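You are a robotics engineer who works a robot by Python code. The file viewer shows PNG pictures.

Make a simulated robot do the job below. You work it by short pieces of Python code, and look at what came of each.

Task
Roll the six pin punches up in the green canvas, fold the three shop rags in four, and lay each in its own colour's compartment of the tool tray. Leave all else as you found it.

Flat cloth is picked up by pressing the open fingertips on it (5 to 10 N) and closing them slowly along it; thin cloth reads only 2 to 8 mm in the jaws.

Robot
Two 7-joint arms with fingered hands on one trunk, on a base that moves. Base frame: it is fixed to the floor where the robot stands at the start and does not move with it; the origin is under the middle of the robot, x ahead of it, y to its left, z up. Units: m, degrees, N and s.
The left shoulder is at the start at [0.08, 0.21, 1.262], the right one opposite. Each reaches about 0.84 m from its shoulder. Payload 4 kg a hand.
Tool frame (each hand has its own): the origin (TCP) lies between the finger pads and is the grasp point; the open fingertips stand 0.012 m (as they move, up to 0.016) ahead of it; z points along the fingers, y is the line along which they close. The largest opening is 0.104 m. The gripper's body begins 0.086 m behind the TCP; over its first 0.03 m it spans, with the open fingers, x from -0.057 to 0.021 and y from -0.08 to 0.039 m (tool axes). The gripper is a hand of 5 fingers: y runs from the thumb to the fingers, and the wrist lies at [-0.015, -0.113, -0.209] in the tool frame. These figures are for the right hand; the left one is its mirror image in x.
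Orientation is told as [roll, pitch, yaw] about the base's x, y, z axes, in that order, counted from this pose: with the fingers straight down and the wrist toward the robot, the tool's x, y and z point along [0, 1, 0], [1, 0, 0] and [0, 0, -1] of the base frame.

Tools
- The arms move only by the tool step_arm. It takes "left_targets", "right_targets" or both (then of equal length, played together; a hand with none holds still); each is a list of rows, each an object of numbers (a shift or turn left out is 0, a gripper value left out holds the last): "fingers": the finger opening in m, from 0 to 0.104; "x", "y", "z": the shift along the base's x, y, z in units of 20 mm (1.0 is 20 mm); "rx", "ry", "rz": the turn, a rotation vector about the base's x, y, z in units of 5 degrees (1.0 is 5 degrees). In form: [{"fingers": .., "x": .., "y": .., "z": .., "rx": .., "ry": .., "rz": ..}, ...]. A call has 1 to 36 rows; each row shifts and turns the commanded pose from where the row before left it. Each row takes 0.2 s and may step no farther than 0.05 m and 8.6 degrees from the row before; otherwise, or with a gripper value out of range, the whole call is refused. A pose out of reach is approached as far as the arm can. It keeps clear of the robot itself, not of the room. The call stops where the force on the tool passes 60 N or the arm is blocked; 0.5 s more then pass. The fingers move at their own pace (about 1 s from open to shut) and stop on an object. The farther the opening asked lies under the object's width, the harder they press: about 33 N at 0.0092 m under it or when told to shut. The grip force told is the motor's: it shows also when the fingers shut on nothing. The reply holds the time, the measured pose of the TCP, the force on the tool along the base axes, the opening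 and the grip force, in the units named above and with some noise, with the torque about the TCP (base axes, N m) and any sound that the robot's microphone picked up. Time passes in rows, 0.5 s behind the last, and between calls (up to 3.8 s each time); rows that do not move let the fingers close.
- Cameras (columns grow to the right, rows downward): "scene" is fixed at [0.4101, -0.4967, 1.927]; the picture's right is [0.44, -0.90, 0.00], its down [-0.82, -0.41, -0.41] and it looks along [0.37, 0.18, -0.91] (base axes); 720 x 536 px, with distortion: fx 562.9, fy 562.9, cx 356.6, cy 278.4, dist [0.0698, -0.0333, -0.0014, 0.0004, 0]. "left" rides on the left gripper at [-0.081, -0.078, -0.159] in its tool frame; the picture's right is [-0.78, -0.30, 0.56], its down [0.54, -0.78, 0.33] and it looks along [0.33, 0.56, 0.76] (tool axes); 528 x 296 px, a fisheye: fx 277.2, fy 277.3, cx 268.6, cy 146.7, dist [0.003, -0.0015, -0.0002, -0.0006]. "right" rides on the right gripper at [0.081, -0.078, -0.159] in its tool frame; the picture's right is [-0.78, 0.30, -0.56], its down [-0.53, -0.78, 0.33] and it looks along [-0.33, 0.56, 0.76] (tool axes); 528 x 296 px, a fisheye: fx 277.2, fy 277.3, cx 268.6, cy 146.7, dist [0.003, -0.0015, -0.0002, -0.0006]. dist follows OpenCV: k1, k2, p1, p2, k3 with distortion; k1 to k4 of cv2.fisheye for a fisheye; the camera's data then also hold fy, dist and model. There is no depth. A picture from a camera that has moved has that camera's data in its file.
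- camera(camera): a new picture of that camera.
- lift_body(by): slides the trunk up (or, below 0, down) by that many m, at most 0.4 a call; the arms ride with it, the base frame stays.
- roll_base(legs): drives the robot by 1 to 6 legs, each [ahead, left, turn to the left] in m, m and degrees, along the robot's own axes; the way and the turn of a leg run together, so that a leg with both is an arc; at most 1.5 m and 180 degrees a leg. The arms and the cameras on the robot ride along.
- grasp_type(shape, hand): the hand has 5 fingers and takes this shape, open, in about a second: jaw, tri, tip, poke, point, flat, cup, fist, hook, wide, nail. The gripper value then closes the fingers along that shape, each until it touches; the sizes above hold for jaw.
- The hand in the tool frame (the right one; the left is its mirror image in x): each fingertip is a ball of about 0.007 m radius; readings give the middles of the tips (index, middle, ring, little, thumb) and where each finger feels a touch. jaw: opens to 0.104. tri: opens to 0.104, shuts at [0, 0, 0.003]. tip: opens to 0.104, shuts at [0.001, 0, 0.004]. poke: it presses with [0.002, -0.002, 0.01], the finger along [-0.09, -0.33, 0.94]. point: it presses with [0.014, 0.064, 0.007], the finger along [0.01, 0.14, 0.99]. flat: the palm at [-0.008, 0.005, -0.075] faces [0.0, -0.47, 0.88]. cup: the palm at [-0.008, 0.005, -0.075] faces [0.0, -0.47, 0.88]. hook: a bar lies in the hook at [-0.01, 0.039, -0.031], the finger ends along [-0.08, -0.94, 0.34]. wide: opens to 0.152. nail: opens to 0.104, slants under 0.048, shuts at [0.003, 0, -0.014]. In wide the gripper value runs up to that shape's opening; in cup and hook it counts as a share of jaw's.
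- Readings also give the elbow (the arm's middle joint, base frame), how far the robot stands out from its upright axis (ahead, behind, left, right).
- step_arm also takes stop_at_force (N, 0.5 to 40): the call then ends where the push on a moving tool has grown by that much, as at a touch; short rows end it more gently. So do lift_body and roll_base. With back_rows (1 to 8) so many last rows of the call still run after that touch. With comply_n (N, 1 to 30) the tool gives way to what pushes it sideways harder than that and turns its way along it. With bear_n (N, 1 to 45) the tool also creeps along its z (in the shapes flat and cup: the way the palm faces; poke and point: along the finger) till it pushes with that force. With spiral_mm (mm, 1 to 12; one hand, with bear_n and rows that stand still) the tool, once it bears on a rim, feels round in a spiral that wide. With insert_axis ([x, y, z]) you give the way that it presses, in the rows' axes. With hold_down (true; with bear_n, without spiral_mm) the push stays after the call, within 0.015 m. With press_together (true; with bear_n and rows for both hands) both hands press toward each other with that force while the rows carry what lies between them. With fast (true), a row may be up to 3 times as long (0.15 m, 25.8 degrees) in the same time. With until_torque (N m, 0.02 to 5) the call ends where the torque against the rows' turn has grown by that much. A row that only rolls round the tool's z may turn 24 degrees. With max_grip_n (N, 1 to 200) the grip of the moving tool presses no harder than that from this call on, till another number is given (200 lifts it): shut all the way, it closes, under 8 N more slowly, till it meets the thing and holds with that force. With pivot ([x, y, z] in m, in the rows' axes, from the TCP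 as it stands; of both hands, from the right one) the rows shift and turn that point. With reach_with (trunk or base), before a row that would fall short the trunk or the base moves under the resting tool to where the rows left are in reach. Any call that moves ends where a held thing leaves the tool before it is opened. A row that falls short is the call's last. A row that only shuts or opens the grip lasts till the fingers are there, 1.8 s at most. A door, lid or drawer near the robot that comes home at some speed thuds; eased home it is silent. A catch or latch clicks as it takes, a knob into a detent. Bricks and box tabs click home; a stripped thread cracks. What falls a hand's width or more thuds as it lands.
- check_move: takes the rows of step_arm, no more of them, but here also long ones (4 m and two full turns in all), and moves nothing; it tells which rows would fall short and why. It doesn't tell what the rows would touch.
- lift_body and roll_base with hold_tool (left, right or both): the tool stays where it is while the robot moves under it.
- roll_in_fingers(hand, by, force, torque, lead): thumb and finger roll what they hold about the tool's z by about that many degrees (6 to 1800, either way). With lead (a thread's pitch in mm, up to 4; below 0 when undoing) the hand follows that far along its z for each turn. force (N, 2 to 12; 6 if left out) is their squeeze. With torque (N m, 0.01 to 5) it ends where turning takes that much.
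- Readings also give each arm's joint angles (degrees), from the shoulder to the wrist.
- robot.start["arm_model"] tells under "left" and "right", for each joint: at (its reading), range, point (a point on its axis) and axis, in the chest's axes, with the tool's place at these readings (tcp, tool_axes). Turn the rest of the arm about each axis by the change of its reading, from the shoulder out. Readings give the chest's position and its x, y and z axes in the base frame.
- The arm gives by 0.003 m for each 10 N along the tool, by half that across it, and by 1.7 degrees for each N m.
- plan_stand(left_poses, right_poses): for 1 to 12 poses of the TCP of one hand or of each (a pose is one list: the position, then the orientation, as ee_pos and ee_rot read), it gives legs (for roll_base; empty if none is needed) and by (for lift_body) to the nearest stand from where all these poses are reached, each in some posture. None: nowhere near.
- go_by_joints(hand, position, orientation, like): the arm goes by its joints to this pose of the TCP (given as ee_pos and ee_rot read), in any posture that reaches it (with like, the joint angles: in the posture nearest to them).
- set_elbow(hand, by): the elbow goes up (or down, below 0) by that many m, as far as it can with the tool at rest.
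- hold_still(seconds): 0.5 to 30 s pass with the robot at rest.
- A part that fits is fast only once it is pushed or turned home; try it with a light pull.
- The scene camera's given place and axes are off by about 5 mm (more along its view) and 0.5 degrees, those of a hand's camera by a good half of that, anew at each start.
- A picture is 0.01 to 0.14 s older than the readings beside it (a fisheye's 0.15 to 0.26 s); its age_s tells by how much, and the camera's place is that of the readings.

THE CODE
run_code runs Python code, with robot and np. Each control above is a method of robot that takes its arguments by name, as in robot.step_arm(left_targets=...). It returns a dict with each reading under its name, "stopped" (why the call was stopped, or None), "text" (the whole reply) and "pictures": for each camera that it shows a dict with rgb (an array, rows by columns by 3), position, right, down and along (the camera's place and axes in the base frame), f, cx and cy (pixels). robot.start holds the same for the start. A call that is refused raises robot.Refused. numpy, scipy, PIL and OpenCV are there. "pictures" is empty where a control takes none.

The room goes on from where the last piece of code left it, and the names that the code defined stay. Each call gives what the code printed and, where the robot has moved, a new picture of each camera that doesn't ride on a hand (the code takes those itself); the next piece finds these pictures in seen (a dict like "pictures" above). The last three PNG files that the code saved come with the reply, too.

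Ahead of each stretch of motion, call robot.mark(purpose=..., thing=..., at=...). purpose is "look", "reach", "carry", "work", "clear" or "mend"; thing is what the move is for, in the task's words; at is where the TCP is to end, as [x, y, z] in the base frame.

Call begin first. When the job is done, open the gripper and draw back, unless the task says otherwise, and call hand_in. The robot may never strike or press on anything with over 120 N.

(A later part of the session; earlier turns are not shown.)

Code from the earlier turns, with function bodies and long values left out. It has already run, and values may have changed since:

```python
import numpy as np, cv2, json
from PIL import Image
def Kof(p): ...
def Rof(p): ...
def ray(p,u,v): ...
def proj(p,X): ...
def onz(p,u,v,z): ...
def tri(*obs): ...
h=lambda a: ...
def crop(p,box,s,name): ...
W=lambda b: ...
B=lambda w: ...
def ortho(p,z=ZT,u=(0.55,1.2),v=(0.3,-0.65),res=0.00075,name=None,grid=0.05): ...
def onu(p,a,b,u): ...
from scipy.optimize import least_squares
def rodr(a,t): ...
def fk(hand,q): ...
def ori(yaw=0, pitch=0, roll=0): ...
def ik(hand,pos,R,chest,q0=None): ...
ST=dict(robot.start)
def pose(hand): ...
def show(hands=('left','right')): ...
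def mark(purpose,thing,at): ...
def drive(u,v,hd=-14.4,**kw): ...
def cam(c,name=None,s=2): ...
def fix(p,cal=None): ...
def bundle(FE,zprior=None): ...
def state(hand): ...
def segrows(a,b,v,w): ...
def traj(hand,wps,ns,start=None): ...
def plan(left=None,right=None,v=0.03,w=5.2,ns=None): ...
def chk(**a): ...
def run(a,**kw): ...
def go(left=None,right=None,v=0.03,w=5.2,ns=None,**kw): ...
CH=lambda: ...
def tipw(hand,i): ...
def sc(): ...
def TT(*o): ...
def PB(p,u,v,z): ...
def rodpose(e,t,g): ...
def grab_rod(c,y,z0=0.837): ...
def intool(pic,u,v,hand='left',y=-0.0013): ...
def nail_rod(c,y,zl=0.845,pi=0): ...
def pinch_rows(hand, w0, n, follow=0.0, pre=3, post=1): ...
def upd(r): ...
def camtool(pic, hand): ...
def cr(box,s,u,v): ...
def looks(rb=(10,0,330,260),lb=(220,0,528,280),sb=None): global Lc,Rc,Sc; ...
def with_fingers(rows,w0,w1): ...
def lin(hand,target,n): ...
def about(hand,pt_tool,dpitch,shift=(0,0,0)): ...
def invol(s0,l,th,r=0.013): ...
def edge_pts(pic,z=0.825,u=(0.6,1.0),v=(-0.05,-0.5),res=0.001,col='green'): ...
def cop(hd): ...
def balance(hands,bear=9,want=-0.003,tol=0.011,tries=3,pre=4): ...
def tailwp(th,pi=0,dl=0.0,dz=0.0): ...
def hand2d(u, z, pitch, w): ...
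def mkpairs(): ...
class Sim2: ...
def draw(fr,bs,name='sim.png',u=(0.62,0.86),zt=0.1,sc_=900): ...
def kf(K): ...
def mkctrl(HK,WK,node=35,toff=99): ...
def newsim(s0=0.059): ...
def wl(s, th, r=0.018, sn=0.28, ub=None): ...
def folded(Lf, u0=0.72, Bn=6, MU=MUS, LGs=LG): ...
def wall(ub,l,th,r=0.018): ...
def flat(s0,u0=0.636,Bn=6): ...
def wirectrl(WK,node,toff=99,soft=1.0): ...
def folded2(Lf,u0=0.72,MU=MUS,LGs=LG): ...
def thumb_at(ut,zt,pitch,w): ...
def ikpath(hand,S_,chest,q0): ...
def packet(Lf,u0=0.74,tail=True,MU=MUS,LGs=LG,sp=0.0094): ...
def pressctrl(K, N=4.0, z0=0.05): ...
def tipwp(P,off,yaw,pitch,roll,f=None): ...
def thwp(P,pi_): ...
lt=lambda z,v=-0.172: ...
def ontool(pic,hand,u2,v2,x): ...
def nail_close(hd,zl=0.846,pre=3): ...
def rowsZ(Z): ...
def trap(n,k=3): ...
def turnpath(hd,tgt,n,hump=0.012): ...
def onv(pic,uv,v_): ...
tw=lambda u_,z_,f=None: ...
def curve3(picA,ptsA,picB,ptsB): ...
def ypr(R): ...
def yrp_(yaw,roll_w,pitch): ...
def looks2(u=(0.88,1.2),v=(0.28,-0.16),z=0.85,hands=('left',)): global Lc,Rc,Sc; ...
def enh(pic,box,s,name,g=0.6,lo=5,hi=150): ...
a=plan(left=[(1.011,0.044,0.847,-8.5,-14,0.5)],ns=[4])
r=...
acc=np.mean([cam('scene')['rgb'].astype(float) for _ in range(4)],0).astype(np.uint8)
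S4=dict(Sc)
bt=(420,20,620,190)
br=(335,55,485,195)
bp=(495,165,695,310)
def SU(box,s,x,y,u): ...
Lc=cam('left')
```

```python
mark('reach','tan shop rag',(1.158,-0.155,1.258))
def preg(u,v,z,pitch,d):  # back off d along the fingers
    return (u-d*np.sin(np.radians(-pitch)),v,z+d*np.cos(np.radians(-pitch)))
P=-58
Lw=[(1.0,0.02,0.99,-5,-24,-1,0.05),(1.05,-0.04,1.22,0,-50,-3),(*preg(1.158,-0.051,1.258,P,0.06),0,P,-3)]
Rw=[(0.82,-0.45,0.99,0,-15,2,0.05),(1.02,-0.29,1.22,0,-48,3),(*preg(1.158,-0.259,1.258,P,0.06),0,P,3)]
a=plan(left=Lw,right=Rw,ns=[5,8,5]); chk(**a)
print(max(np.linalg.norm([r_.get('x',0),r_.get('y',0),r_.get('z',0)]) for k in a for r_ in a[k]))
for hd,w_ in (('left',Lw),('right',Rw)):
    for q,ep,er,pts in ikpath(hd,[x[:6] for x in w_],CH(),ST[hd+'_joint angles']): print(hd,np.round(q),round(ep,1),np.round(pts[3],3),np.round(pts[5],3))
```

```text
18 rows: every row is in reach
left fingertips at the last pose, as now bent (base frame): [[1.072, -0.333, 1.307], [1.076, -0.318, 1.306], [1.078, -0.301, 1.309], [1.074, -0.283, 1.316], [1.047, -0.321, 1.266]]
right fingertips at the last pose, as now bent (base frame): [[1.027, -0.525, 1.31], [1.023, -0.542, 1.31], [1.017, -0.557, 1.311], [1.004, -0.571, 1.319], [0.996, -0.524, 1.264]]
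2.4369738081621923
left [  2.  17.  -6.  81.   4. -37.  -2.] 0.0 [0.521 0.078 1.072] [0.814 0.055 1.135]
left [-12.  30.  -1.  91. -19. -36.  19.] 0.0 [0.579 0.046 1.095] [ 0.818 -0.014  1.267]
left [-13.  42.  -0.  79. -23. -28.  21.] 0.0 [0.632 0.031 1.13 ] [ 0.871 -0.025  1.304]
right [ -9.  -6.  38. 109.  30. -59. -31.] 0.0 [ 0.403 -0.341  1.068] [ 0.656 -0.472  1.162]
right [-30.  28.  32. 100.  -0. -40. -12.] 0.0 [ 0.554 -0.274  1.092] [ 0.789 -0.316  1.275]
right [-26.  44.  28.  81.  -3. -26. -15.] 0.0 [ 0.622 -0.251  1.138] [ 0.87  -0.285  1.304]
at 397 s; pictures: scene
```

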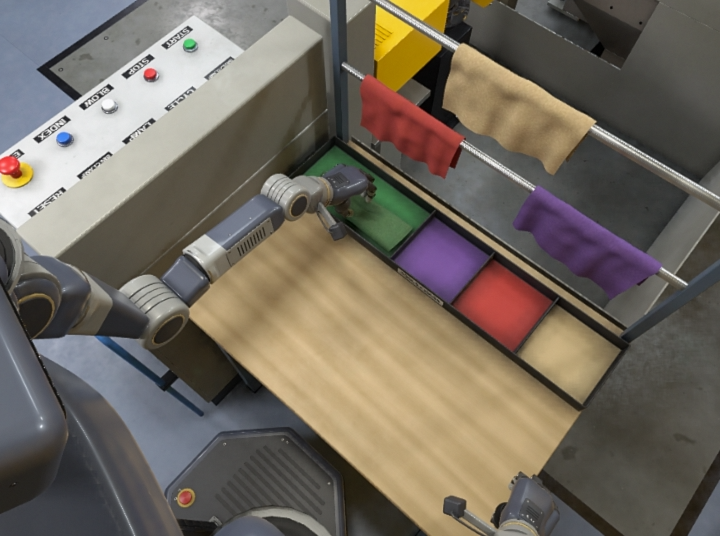

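```python
run({k:x[:8] for k,x in a.items()}); show(['left','right'])
L1=cam('left');R1=cam('right');S1=cam('scene')
run({k:x[8:] for k,x in a.items()}); show(['left','right'])
L2=cam('left');R2=cam('right');Sc=cam('scene')
def two(A,B_,name):
    im=np.concatenate([A['rgb'],B_['rgb']],0);Image.fromarray(im).resize((1056,1184),Image.BICUBIC).save(name)
two(L1,R1,'a.png');two(L2,R2,'b.png')
ortho(fix(Sc),z=0.835,u=(0.94,1.16),v=(0.26,-0.12),res=0.0004,name='o2.png',grid=0.02)
```

```text
| left joints allow a turn about the tool's z of: [210.0, -180.0] | right joints allow a turn about the tool's z of: [240.0, -230.0] | stops so far: 1
left p [ 1.0089 -0.0033  1.0752] ypr [ -3.  -33.2  -2. ] F [0.1 0.5 0.5] M [0.01 0.01 0.  ] w 0.0491 g 0.1 q [ -3  18  -5  91  -4 -39   7] elb [0.52 0.07 1.07]
right p [ 0.8939 -0.3858  1.0793] ypr [ -0.3 -27.5   2.3] F [-0.  -0.3 -0.3] M [-0.02  0.03  0.  ] w 0.05 g 0.1 q [-15   3  29 113  18 -54 -17] elb [ 0.44 -0.34  1.07]
t 399.3 stopped None chest [ 0.3718 -0.1367  1.3642]
  | left joints allow a turn about the tool's z of: [210.0, -170.0] | right joints allow a turn about the tool's z of: [30.0, -210.0] | stops so far: 1
left p [ 1.1058 -0.0514  1.2895] ypr [ -0.1 -57.8  -3. ] F [ 0.5 -0.8 -0.1] M [0.04 0.   0.01] w 0.0491 g 0.0 q [-11  42  -3  81 -23 -30  22] elb [0.63 0.04 1.13]
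right p [ 1.1061 -0.2591  1.2897] ypr [ -0.3 -57.8   3.2] F [-0.4 -0.5  0.4] M [0.02 0.01 0.02] w 0.05 g 0.1 q [-22  43  21  82  -6 -27  -8] elb [ 0.62 -0.27  1.13]
t 401.9 stopped None chest [ 0.3712 -0.1363  1.3637]
at 402 s; pictures: scene, a.png, b.png, o2.png
```

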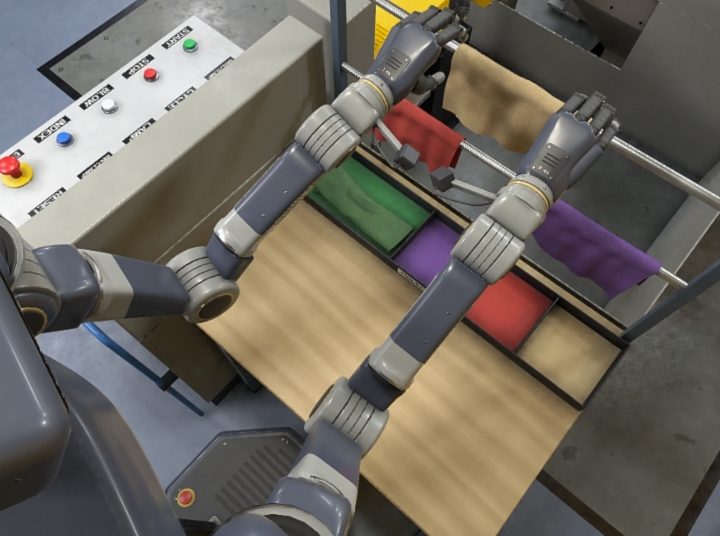

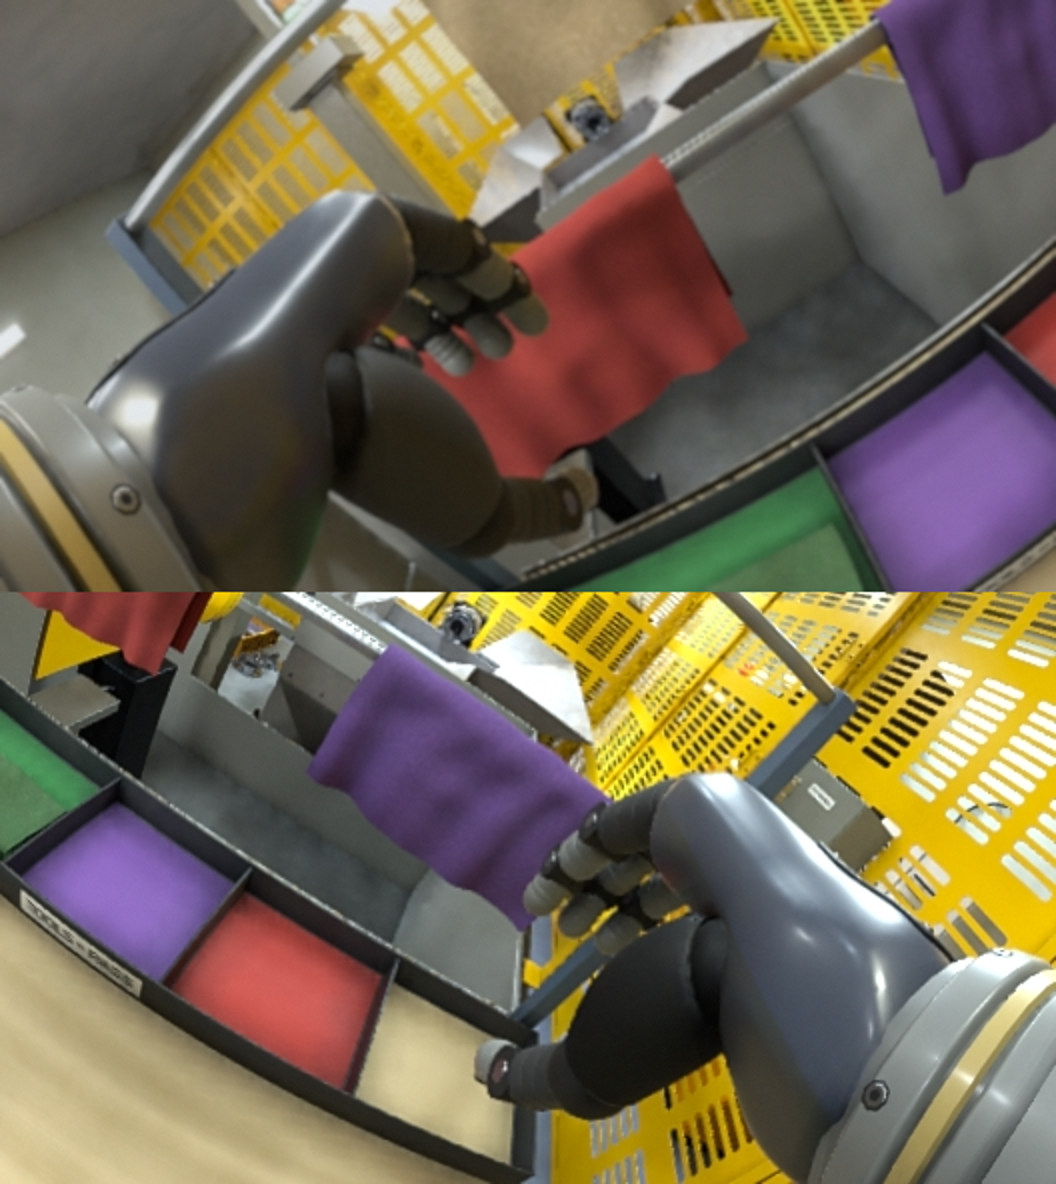

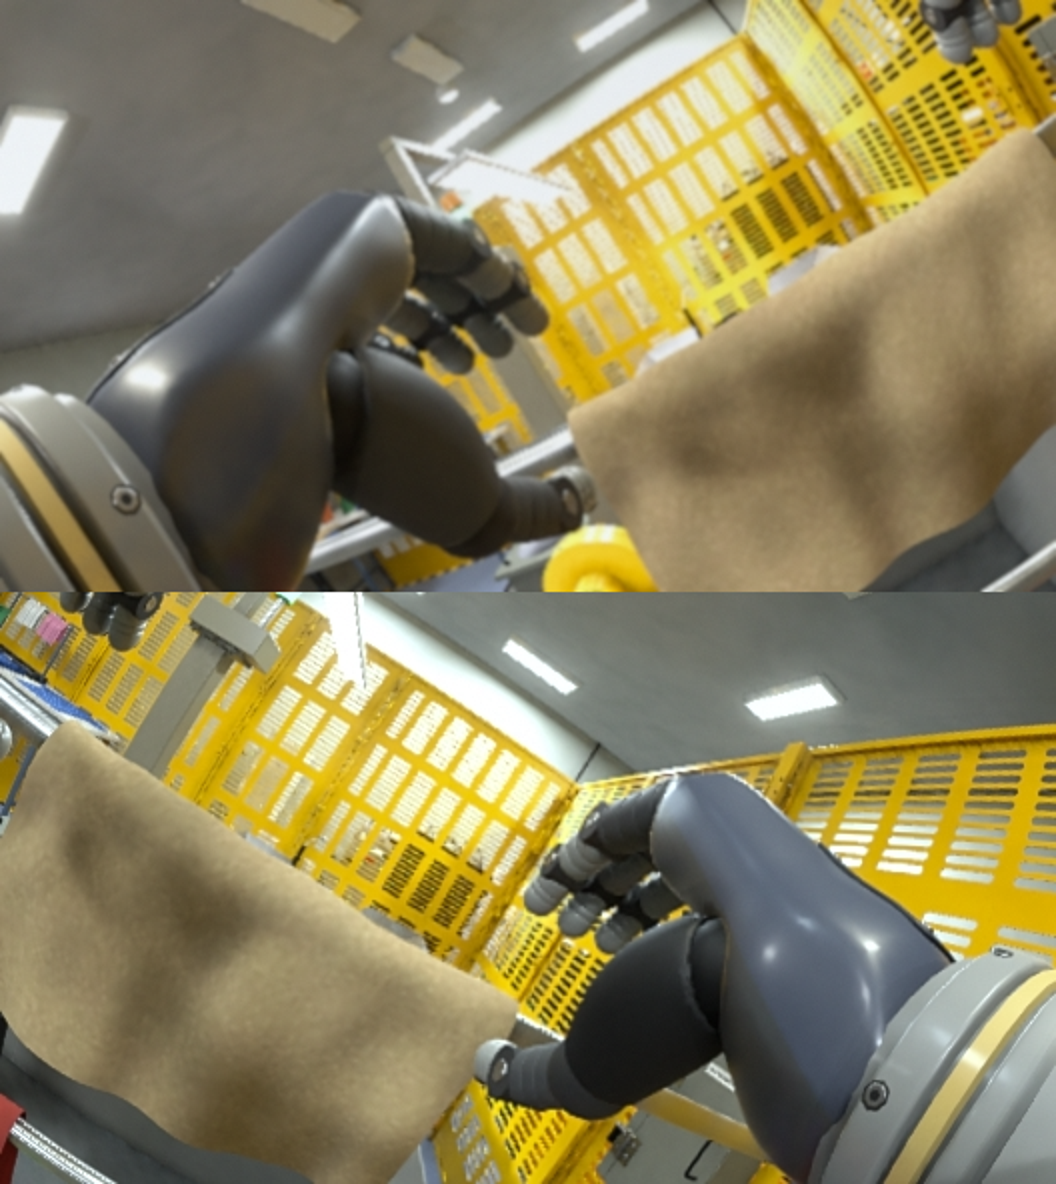

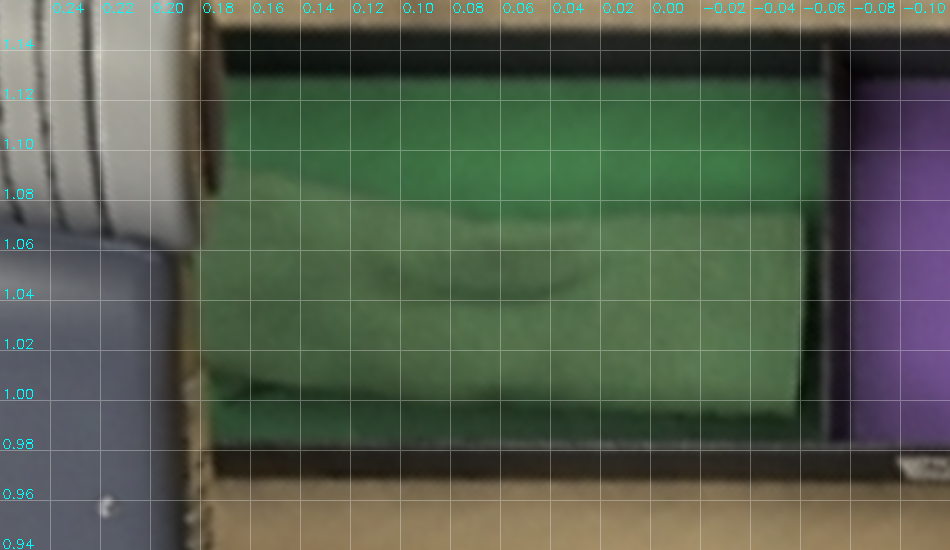

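```python
def rayB(pic,u2,v2):
    o,d=ray(fix(pic),h(u2),h(v2)); d=B(d); return B(o),d/np.linalg.norm(d)
def fitrail(obs,x0):
    Rs=[rayB(*o) for o in obs]
    def res(x):
        P0=np.array([x[0],0,x[1]]);D=np.array([x[2],1,0]);out=[]
        for o,d in Rs:
            n=np.cross(D,d);n/=np.linalg.norm(n);out.append((P0-o)@n)
        return np.r_[out,x[2]*0.3]
    s=least_squares(res,[x0[0],x0[1],0]);print(np.round(s.x,4),np.round(s.fun*1000,1));return s.x
up=[(S4,*cr(bt,6,100,85)),(S4,*cr(bt,6,1150,730)),(L1,180,160),(L1,300,28),(R1,780,645-592),(L2,535,454),(L2,350,540),(R2,25,705-592),(R2,530,1032-592),(L2,1050,132)]
UP=fitrail(up,(1.158,1.258))
lo=[(S4,*cr(br,7,100,100)),(S4,*cr(br,7,1020,707)),(S4,*cr(bp,6,100,68)),(S4,*cr(bp,6,1100,700)),(L1,700,150),(L1,850,50),(R1,340,622-592),(Lc,68,185),(L2,1020,572),(R2,70,1157-592)]
LO=fitrail(lo,(1.158,1.066))
def onU(pic,u2,v2,u): return onu(fix(pic),h(u2),h(v2),u)
for pic,p in [(L2,(570,410)),(R2,(72,128)),(L2,(1030,127)),(R2,(518,411))]: print(np.round(onU(pic,*p,UP[0]-0.002),4))
print('tan front corner L',TT((S4,*cr(bt,6,135,525)),(L1,520,127)))
print('red front R',TT((S4,*cr(br,7,768,865)),(L1,748,337),(R1,158,675-592)))
print('red back R',TT((S4,*cr(br,7,835,797)),(L1,733,293),(R1,183,652-592)))
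print('pur front L',TT((S4,*cr(bp,6,110,355)),(R1,308,770-592)),TT((L1,948,194),(R1,308,770-592)))
print('pur front R',TT((S4,*cr(bp,6,695,808)),(R1,522,930-592)))
```

```text
[1.1542 1.2625 0.0016] [ 1.7 -1.   0.9 -0.  -0.3 -0.9 -1.8  2.  -0.2 -0.   0.5]
[ 1.152   1.0737 -0.0029] [ 0.1 -0.2 -0.6  1.  -0.8 -0.6  1.   0.2 -0.1  0.2 -0.9]
[ 1.1522 -0.0381  1.2724]
[ 1.1522 -0.036   1.2725]
[ 1.1522 -0.2802  1.27  ]
[ 1.1522 -0.2778  1.2719]
tan front corner L (array([ 1.1429, -0.0363,  1.1409]), [0.0005, 0.0005])
red front R (array([ 1.1474, -0.0739,  0.9541]), [0.0011, 0.0006, 0.0008])
red back R (array([ 1.164 , -0.081 ,  0.9772]), [0.0008, 0.0002, 0.0007])
pur front L (array([ 1.1466, -0.2407,  0.9583]), [0.0001, 0.0001]) (array([ 1.1429, -0.2411,  0.9597]), [0.0005, 0.0005])
pur front R (array([ 1.1376, -0.4675,  0.9442]), [0.0005, 0.0005])
at 402 s; pictures: none, as the robot has not moved
```

```python
P=-62
a=plan(left=[(*preg(1.154,-0.054,1.2625,P,0.03),0,P,-3,0.038),(*preg(1.154,-0.054,1.2625,P,0.004),0,P,-3)],
       right=[(*preg(1.154,-0.262,1.2625,P,0.03),0,P,3,0.038),(*preg(1.154,-0.262,1.2625,P,0.004),0,P,3)],ns=[3,3])
r=run(a,stop_at_force=6); show(['left','right'])
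L3=cam('left');R3=cam('right');two(L3,R3,'a.png')
```

```text
| left joints allow a turn about the tool's z of: [330.0, -10.0] | right joints allow a turn about the tool's z of: [320.0, -40.0] | stops so far: 1
left p [ 1.1514 -0.0546  1.2639] ypr [  0.4 -61.9  -3.6] F [ 0.3  0.3 -0.3] M [-0.02  0.01  0.01] w 0.0375 g 0.1 q [-16  45   7  65 -37 -13  32] elb [0.64 0.02 1.14]
right p [ 1.1524 -0.2635  1.2636] ypr [ -0.2 -62.    3. ] F [ 0.4  0.5 -0.6] M [ 0.04  0.01 -0.02] w 0.0357 g 0.0 q [-17  45  17  67  -1 -11 -10] elb [ 0.63 -0.28  1.14]
t 405.2 stopped None chest [ 0.3715 -0.1362  1.3637]
at 406 s; pictures: scene, a.png
```

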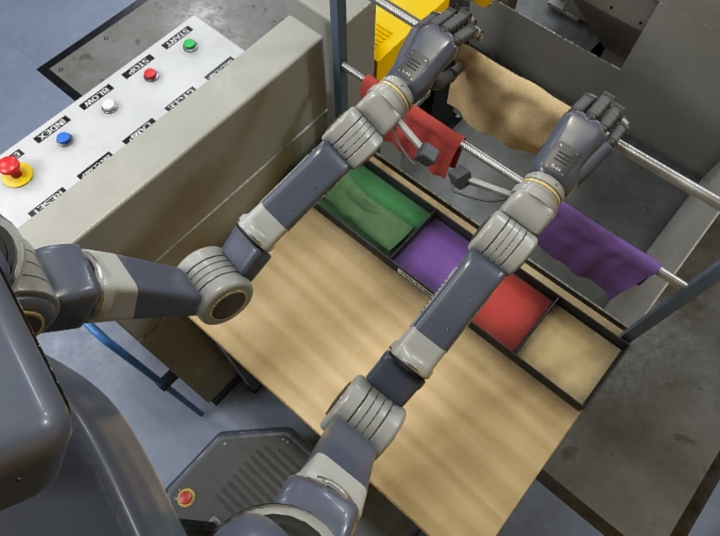

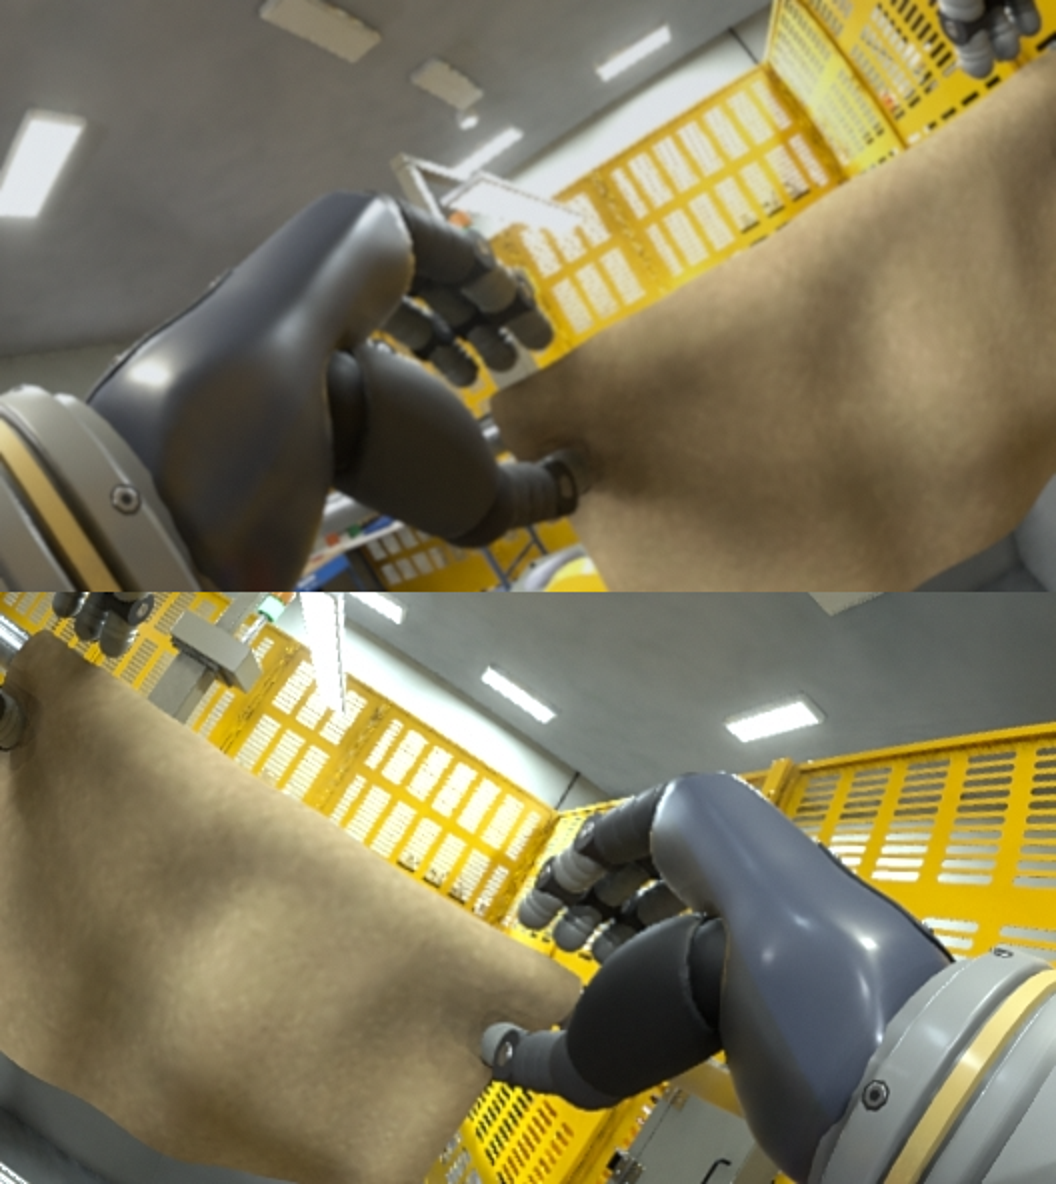

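```python
rows=[dict(fingers=0.028),dict(fingers=0.018),dict(fingers=0.0),dict(x=0.0),dict(x=0.0)]
r=run({'left_targets':[dict(x) for x in rows],'right_targets':[dict(x) for x in rows]},max_grip_n=9); show(['left','right'])
for hd in ('left','right'): print(ST[hd+'_fingertips'],ST.get(hd+'_touch'))
L3=cam('left');R3=cam('right');two(L3,R3,'a.png')
```

```text
| left_mean force: [-0.98, 0.33, -0.25] | left_touch: [-, -, [0.0276, 0.0062, 0.0009], -, -] | right_mean force: [-1.34, 0.35, -0.31] | right_touch: [-, -, [-0.0269, 0.0063, -0.0002], -, [-0.0007, -0.01, 0.0021]] | left joints allow a turn about the tool's z of: [330.0, -10.0] | right joints allow a turn about the tool's z of: [320.0, -40.0] | stops so far: 1
left p [ 1.1498 -0.0551  1.2625] ypr [  0.1 -62.1  -3.6] F [-2.4  0.4 -0.9] M [ 0.01  0.01 -0.04] w 0.0139 g 9.1 q [-16  45   6  66 -36 -13  31] elb [0.64 0.02 1.14]
right p [ 1.1507 -0.2633  1.2618] ypr [ -0. -62.   3.] F [-2.6  0.6  0.1] M [-0.02  0.05  0.02] w 0.0171 g 8.5 q [-17  45  17  67  -1 -11 -10] elb [ 0.64 -0.28  1.14]
t 408.6 stopped None chest [ 0.3715 -0.1364  1.3636]
[[-0.0066, 0.0129, 0.003], [0.011, 0.0138, 0.0041], [0.0272, 0.0111, -0.0002], [0.0418, 0.0117, -0.0118], [-0.0006, -0.0188, 0.0029]] [None, None, [0.0276, 0.0062, 0.0009], None, None]
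[[0.0058, 0.0132, 0.0032], [-0.0107, 0.014, 0.0026], [-0.0268, 0.0115, -0.0003], [-0.042, 0.0114, -0.0124], [0.0002, -0.0161, 0.0026]] [None, None, [-0.0269, 0.0063, -0.0002], None, [-0.0007, -0.01, 0.0021]]
at 409 s; pictures: scene, a.png
```

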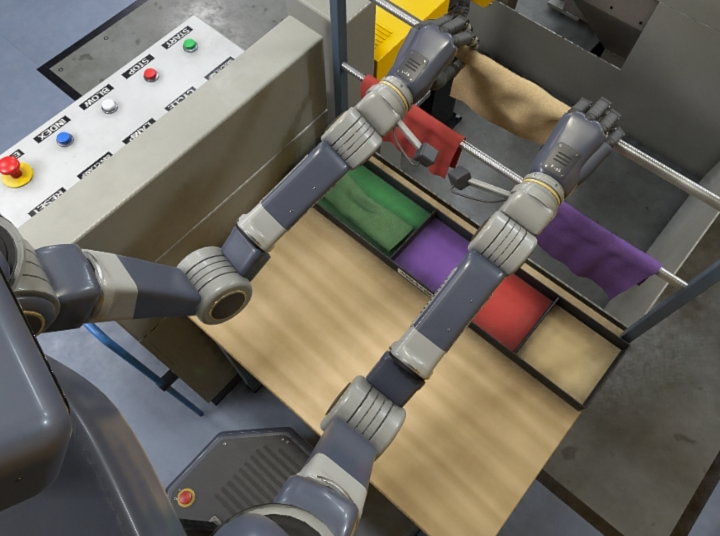

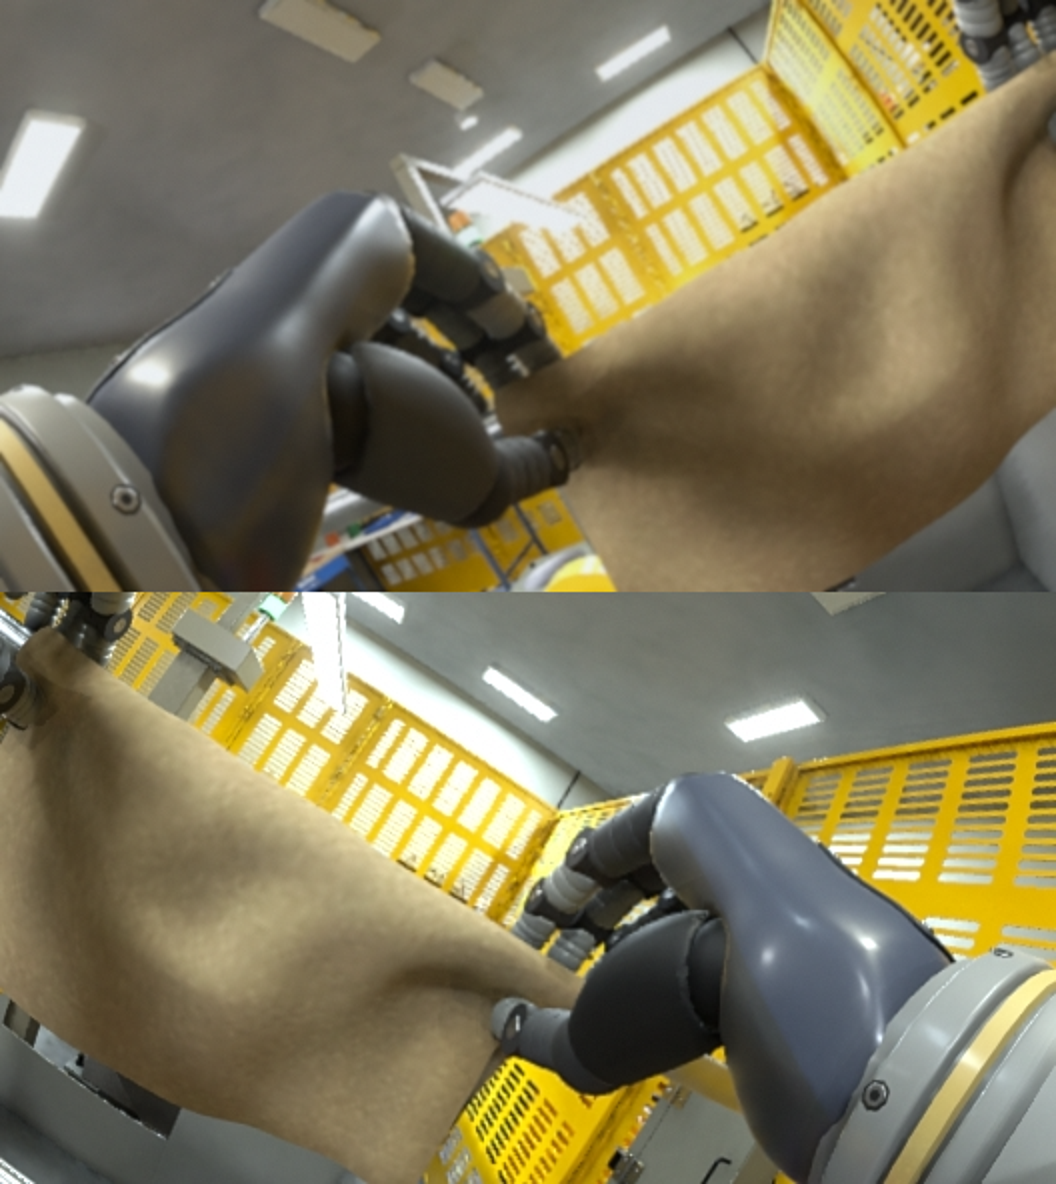

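```python
mark('work','tan shop rag: pinch its middle line off the rail',(1.13,-0.158,1.275))
def backrows(hd,steps,**kw):
    p,R=pose(hd);d=W(-R[:,2])
    return [dict(x=float(d[0]*s/0.02),y=float(d[1]*s/0.02),z=float(d[2]*s/0.02),**kw) for s in steps]
st=[0.003]*7+[0.0]*2
r=run({hd+'_targets':backrows(hd,st) for hd in ('left','right')}); show(['left','right'])
for hd in ('left','right'): print(ST[hd+'_fingertips'],ST.get(hd+'_touch'))
L3=cam('left');R3=cam('right');two(L3,R3,'a.png')
```

```text
| left_mean force: [0.23, -0.16, 0.48] | right_mean force: [-0.11, 0.01, -0.29] | left joints allow a turn about the tool's z of: [80.0, -170.0] | right joints allow a turn about the tool's z of: [70.0, -210.0] | stops so far: 1
left p [ 1.1332 -0.052   1.2731] ypr [  0.3 -62.1  -3.6] F [0.1 0.  0.6] M [-0.01 -0.    0.  ] w 0.0084 g 8.9 q [-14  42   3  72 -32 -17  29] elb [0.63 0.03 1.13]
right p [ 1.1336 -0.2625  1.275 ] ypr [ -0.2 -62.1   3.1] F [-0.5 -0.2 -0.5] M [-0.    0.01  0.  ] w 0.0098 g 8.7 q [-18  43  18  73  -2 -15  -9] elb [ 0.63 -0.28  1.13]
t 411.2 stopped None chest [ 0.3714 -0.1362  1.3637]
[[-0.0054, 0.0091, 0.003], [0.0102, 0.0109, 0.0013], [0.0278, 0.0103, -0.0007], [0.0433, 0.0063, -0.0122], [0.0003, -0.0081, 0.0011]] None
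[[0.0059, 0.0101, 0.0028], [-0.0116, 0.0108, 0.003], [-0.0269, 0.012, -0.0011], [-0.0425, 0.0098, -0.0117], [0.0004, -0.0059, 0.0006]] None
at 412 s; pictures: scene, a.png
```

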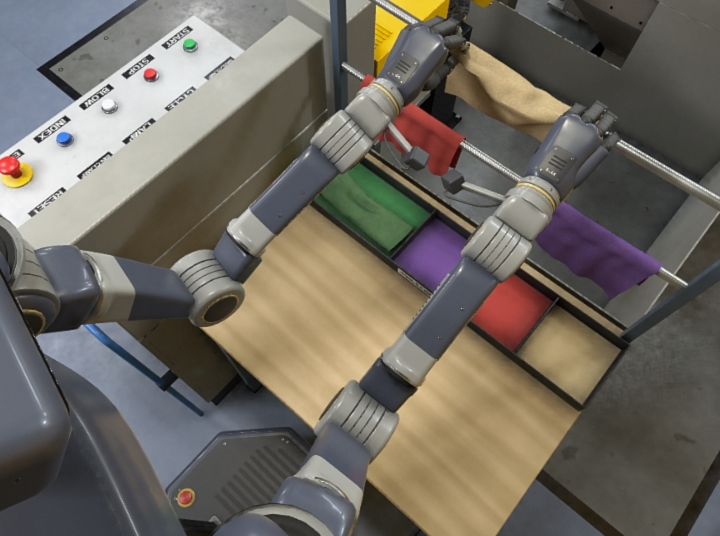

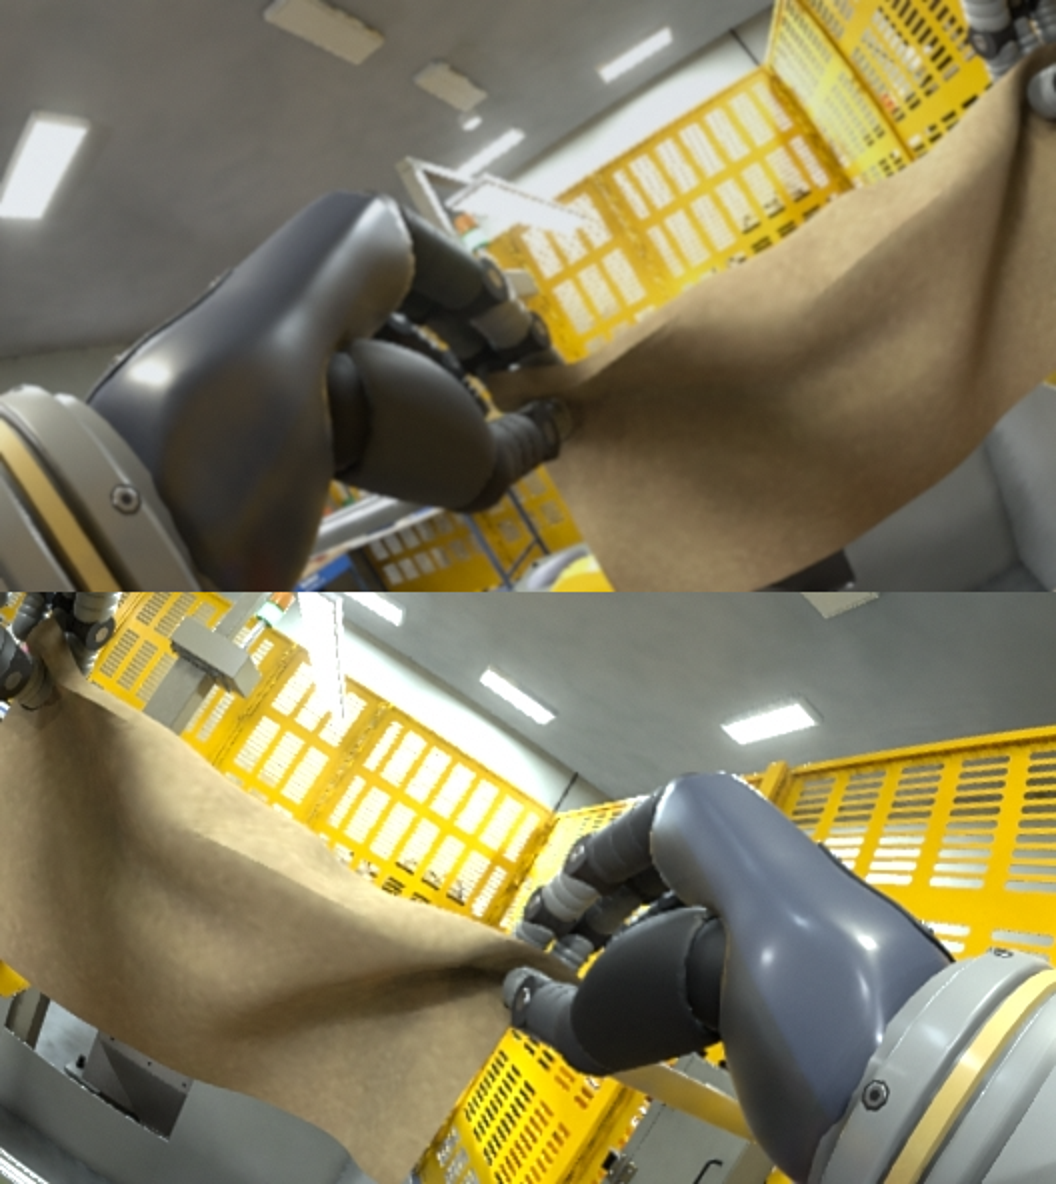

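```python
mark('carry','tan shop rag',(0.93,-0.16,0.96))
def both(pts,vc,half,roll=3):
    L=[(u,vc_+half,z,0,p,-roll) for (u,z,p),vc_ in zip(pts,vc)];R=[(u,vc_-half,z,0,p,roll) for (u,z,p),vc_ in zip(pts,vc)]
    return dict(left=L,right=R)
a=plan(**both([(1.08,1.295,-57),(1.0,1.27,-45),(0.945,1.12,-30),(0.935,0.975,-20)],[-0.158]*4,0.107),ns=[4,4,6,6])
for k in a: a[k][0]['fingers']=0.0
chk(**a)
r=run(a,max_grip_n=20); show(['left','right'])
L3=cam('left');R3=cam('right');two(L3,R3,'a.png');Sc=cam('scene');crop(Sc,(300,170,560,400),4,'s.png')
```

```text
20 rows: every row is in reach
left fingertips at the last pose, as now bent (base frame): [[0.899, -0.29, 0.976], [0.904, -0.274, 0.976], [0.907, -0.258, 0.977], [0.905, -0.24, 0.987], [0.884, -0.28, 0.971]]
right fingertips at the last pose, as now bent (base frame): [[0.85, -0.486, 0.974], [0.847, -0.503, 0.974], [0.844, -0.519, 0.978], [0.833, -0.533, 0.986], [0.834, -0.488, 0.971]]
  | left joints allow a turn about the tool's z of: [210.0, -170.0] | right joints allow a turn about the tool's z of: [180.0, -190.0] | stops so far: 1
left p [ 0.9317 -0.0516  0.9744] ypr [ -0.1 -19.8  -2.6] F [ 0.3 -2.6  0.3] M [0.   0.   0.01] w 0.0001 g 20.0 q [-14   9  -4  91 -18 -45  26] elb [0.47 0.07 1.06]
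right p [ 0.9353 -0.2668  0.9742] ypr [  0.3 -20.2   3. ] F [ 0.4  1.8 -0.2] M [ 0.04 -0.01  0.  ] w 0.0028 g 20.3 q [-32   8  24  92  -8 -42   9] elb [ 0.46 -0.33  1.06]
t 416.5 stopped None chest [ 0.3711 -0.1354  1.3638]
at 417 s; pictures: scene, a.png, s.png
```

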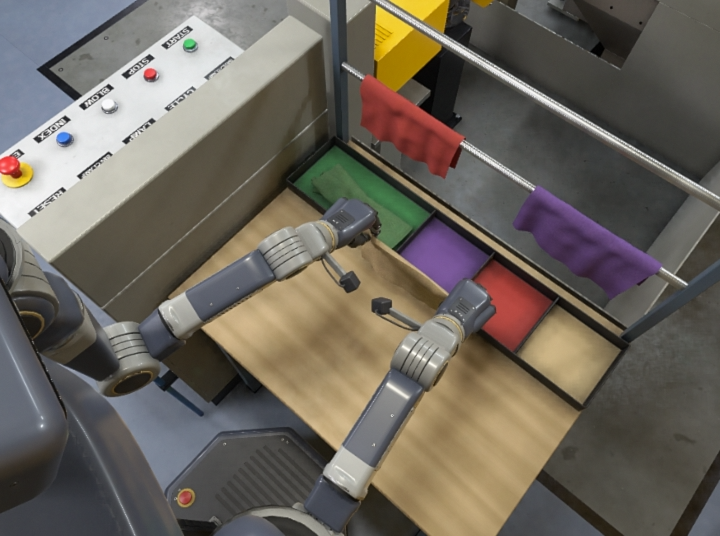

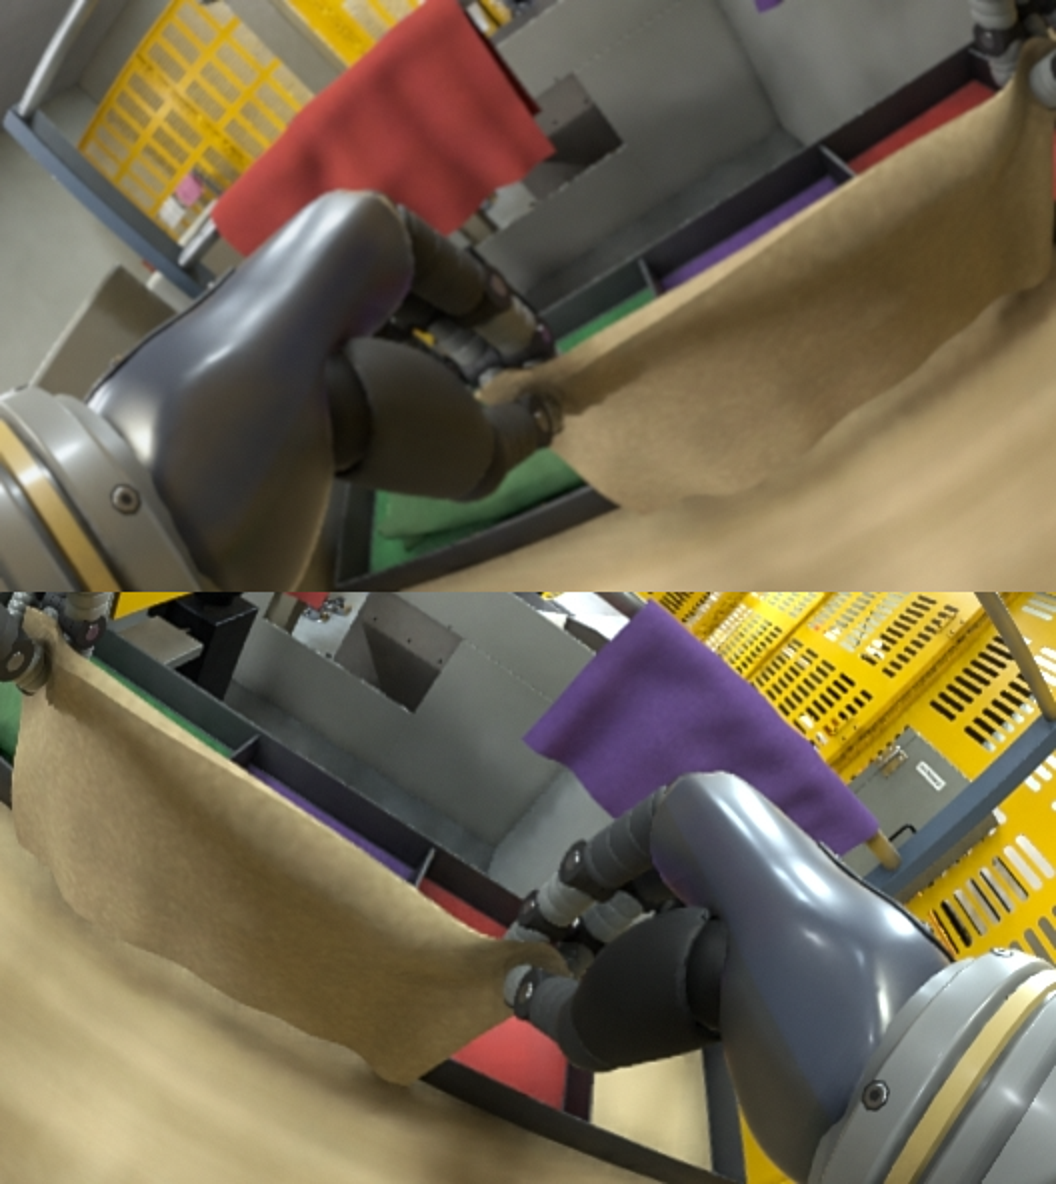

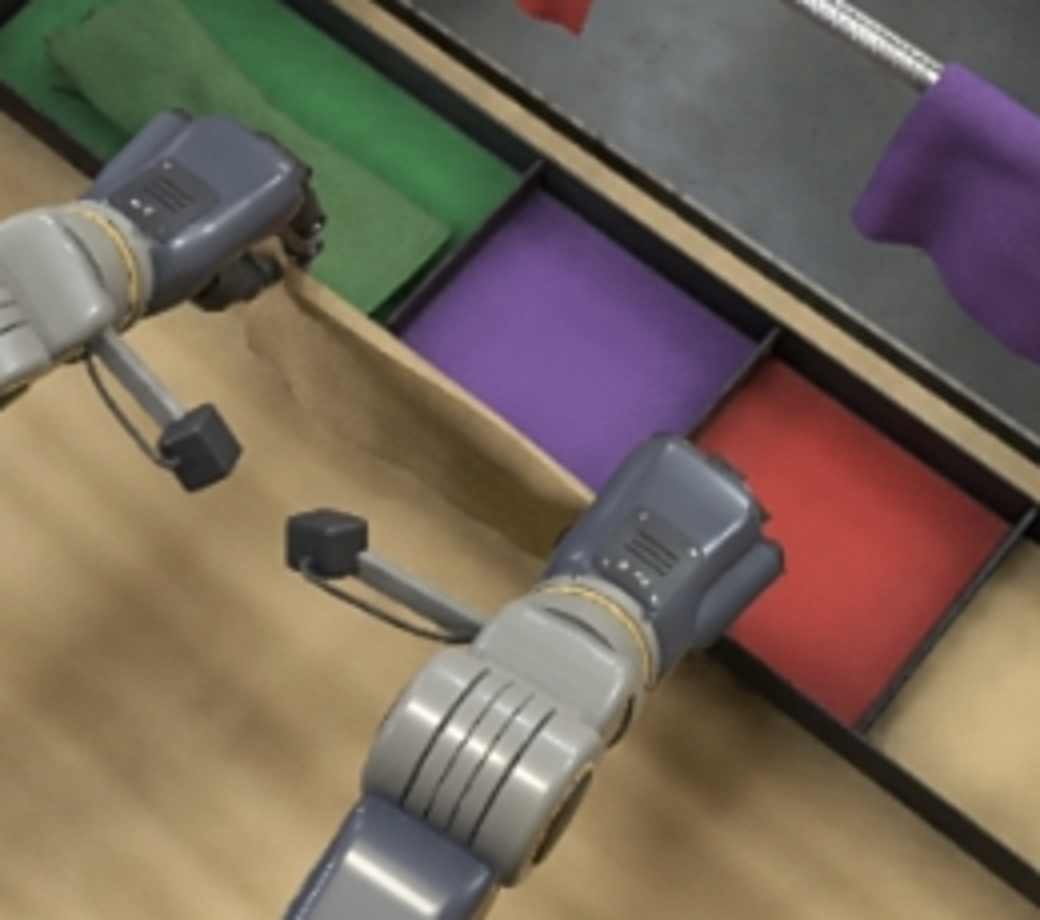

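```python
mark('work','tan shop rag: first fold, lay it flat on the bench',(0.795,-0.16,0.843))
a=plan(**both([(0.938,0.935,-20),(0.922,0.916,-20),(0.89,0.903,-21),(0.84,0.868,-24),(0.795,0.843,-27)],[-0.159]*5,0.1062),ns=[3,2,2,4,4])
chk(**a)
r=run(a); show(['left','right'])
L3=cam('left');R3=cam('right');two(L3,R3,'a.png');Sc=cam('scene')
ortho(fix(Sc),z=0.828,u=(0.70,1.0),v=(0.04,-0.36),res=0.0004,name='o2.png',grid=0.02)
```

```text
15 rows: every row is in reach
left fingertips at the last pose, as now bent (base frame): [[0.765, -0.258, 0.843], [0.768, -0.24, 0.844], [0.771, -0.224, 0.847], [0.767, -0.206, 0.854], [0.755, -0.247, 0.841]]
right fingertips at the last pose, as now bent (base frame): [[0.715, -0.449, 0.844], [0.709, -0.467, 0.843], [0.7, -0.481, 0.845], [0.693, -0.496, 0.854], [0.7, -0.452, 0.84]]
  | left joints allow a turn about the tool's z of: [20.0, -130.0] | right joints allow a turn about the tool's z of: [140.0, -100.0] | stops so far: 1
left p [ 0.7977 -0.0519  0.8451] ypr [  0.  -27.   -3.2] F [-0.6  0.   0.4] M [-0.   -0.03  0.  ] w 0.0001 g 20.4 q [-14 -16 -12  82 -83 -22  93] elb [0.35 0.1  1.08]
right p [ 0.7958 -0.2636  0.8425] ypr [ -0.1 -26.8   3.2] F [-0.1  0.8 -0.3] M [ 0.01 -0.01 -0.02] w 0.0024 g 20.3 q [-25 -19   3  84 -82 -18  94] elb [ 0.34 -0.39  1.09]
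t 420.9 stopped None chest [ 0.369  -0.1356  1.3649]
at 421 s; pictures: scene, a.png, o2.png
```

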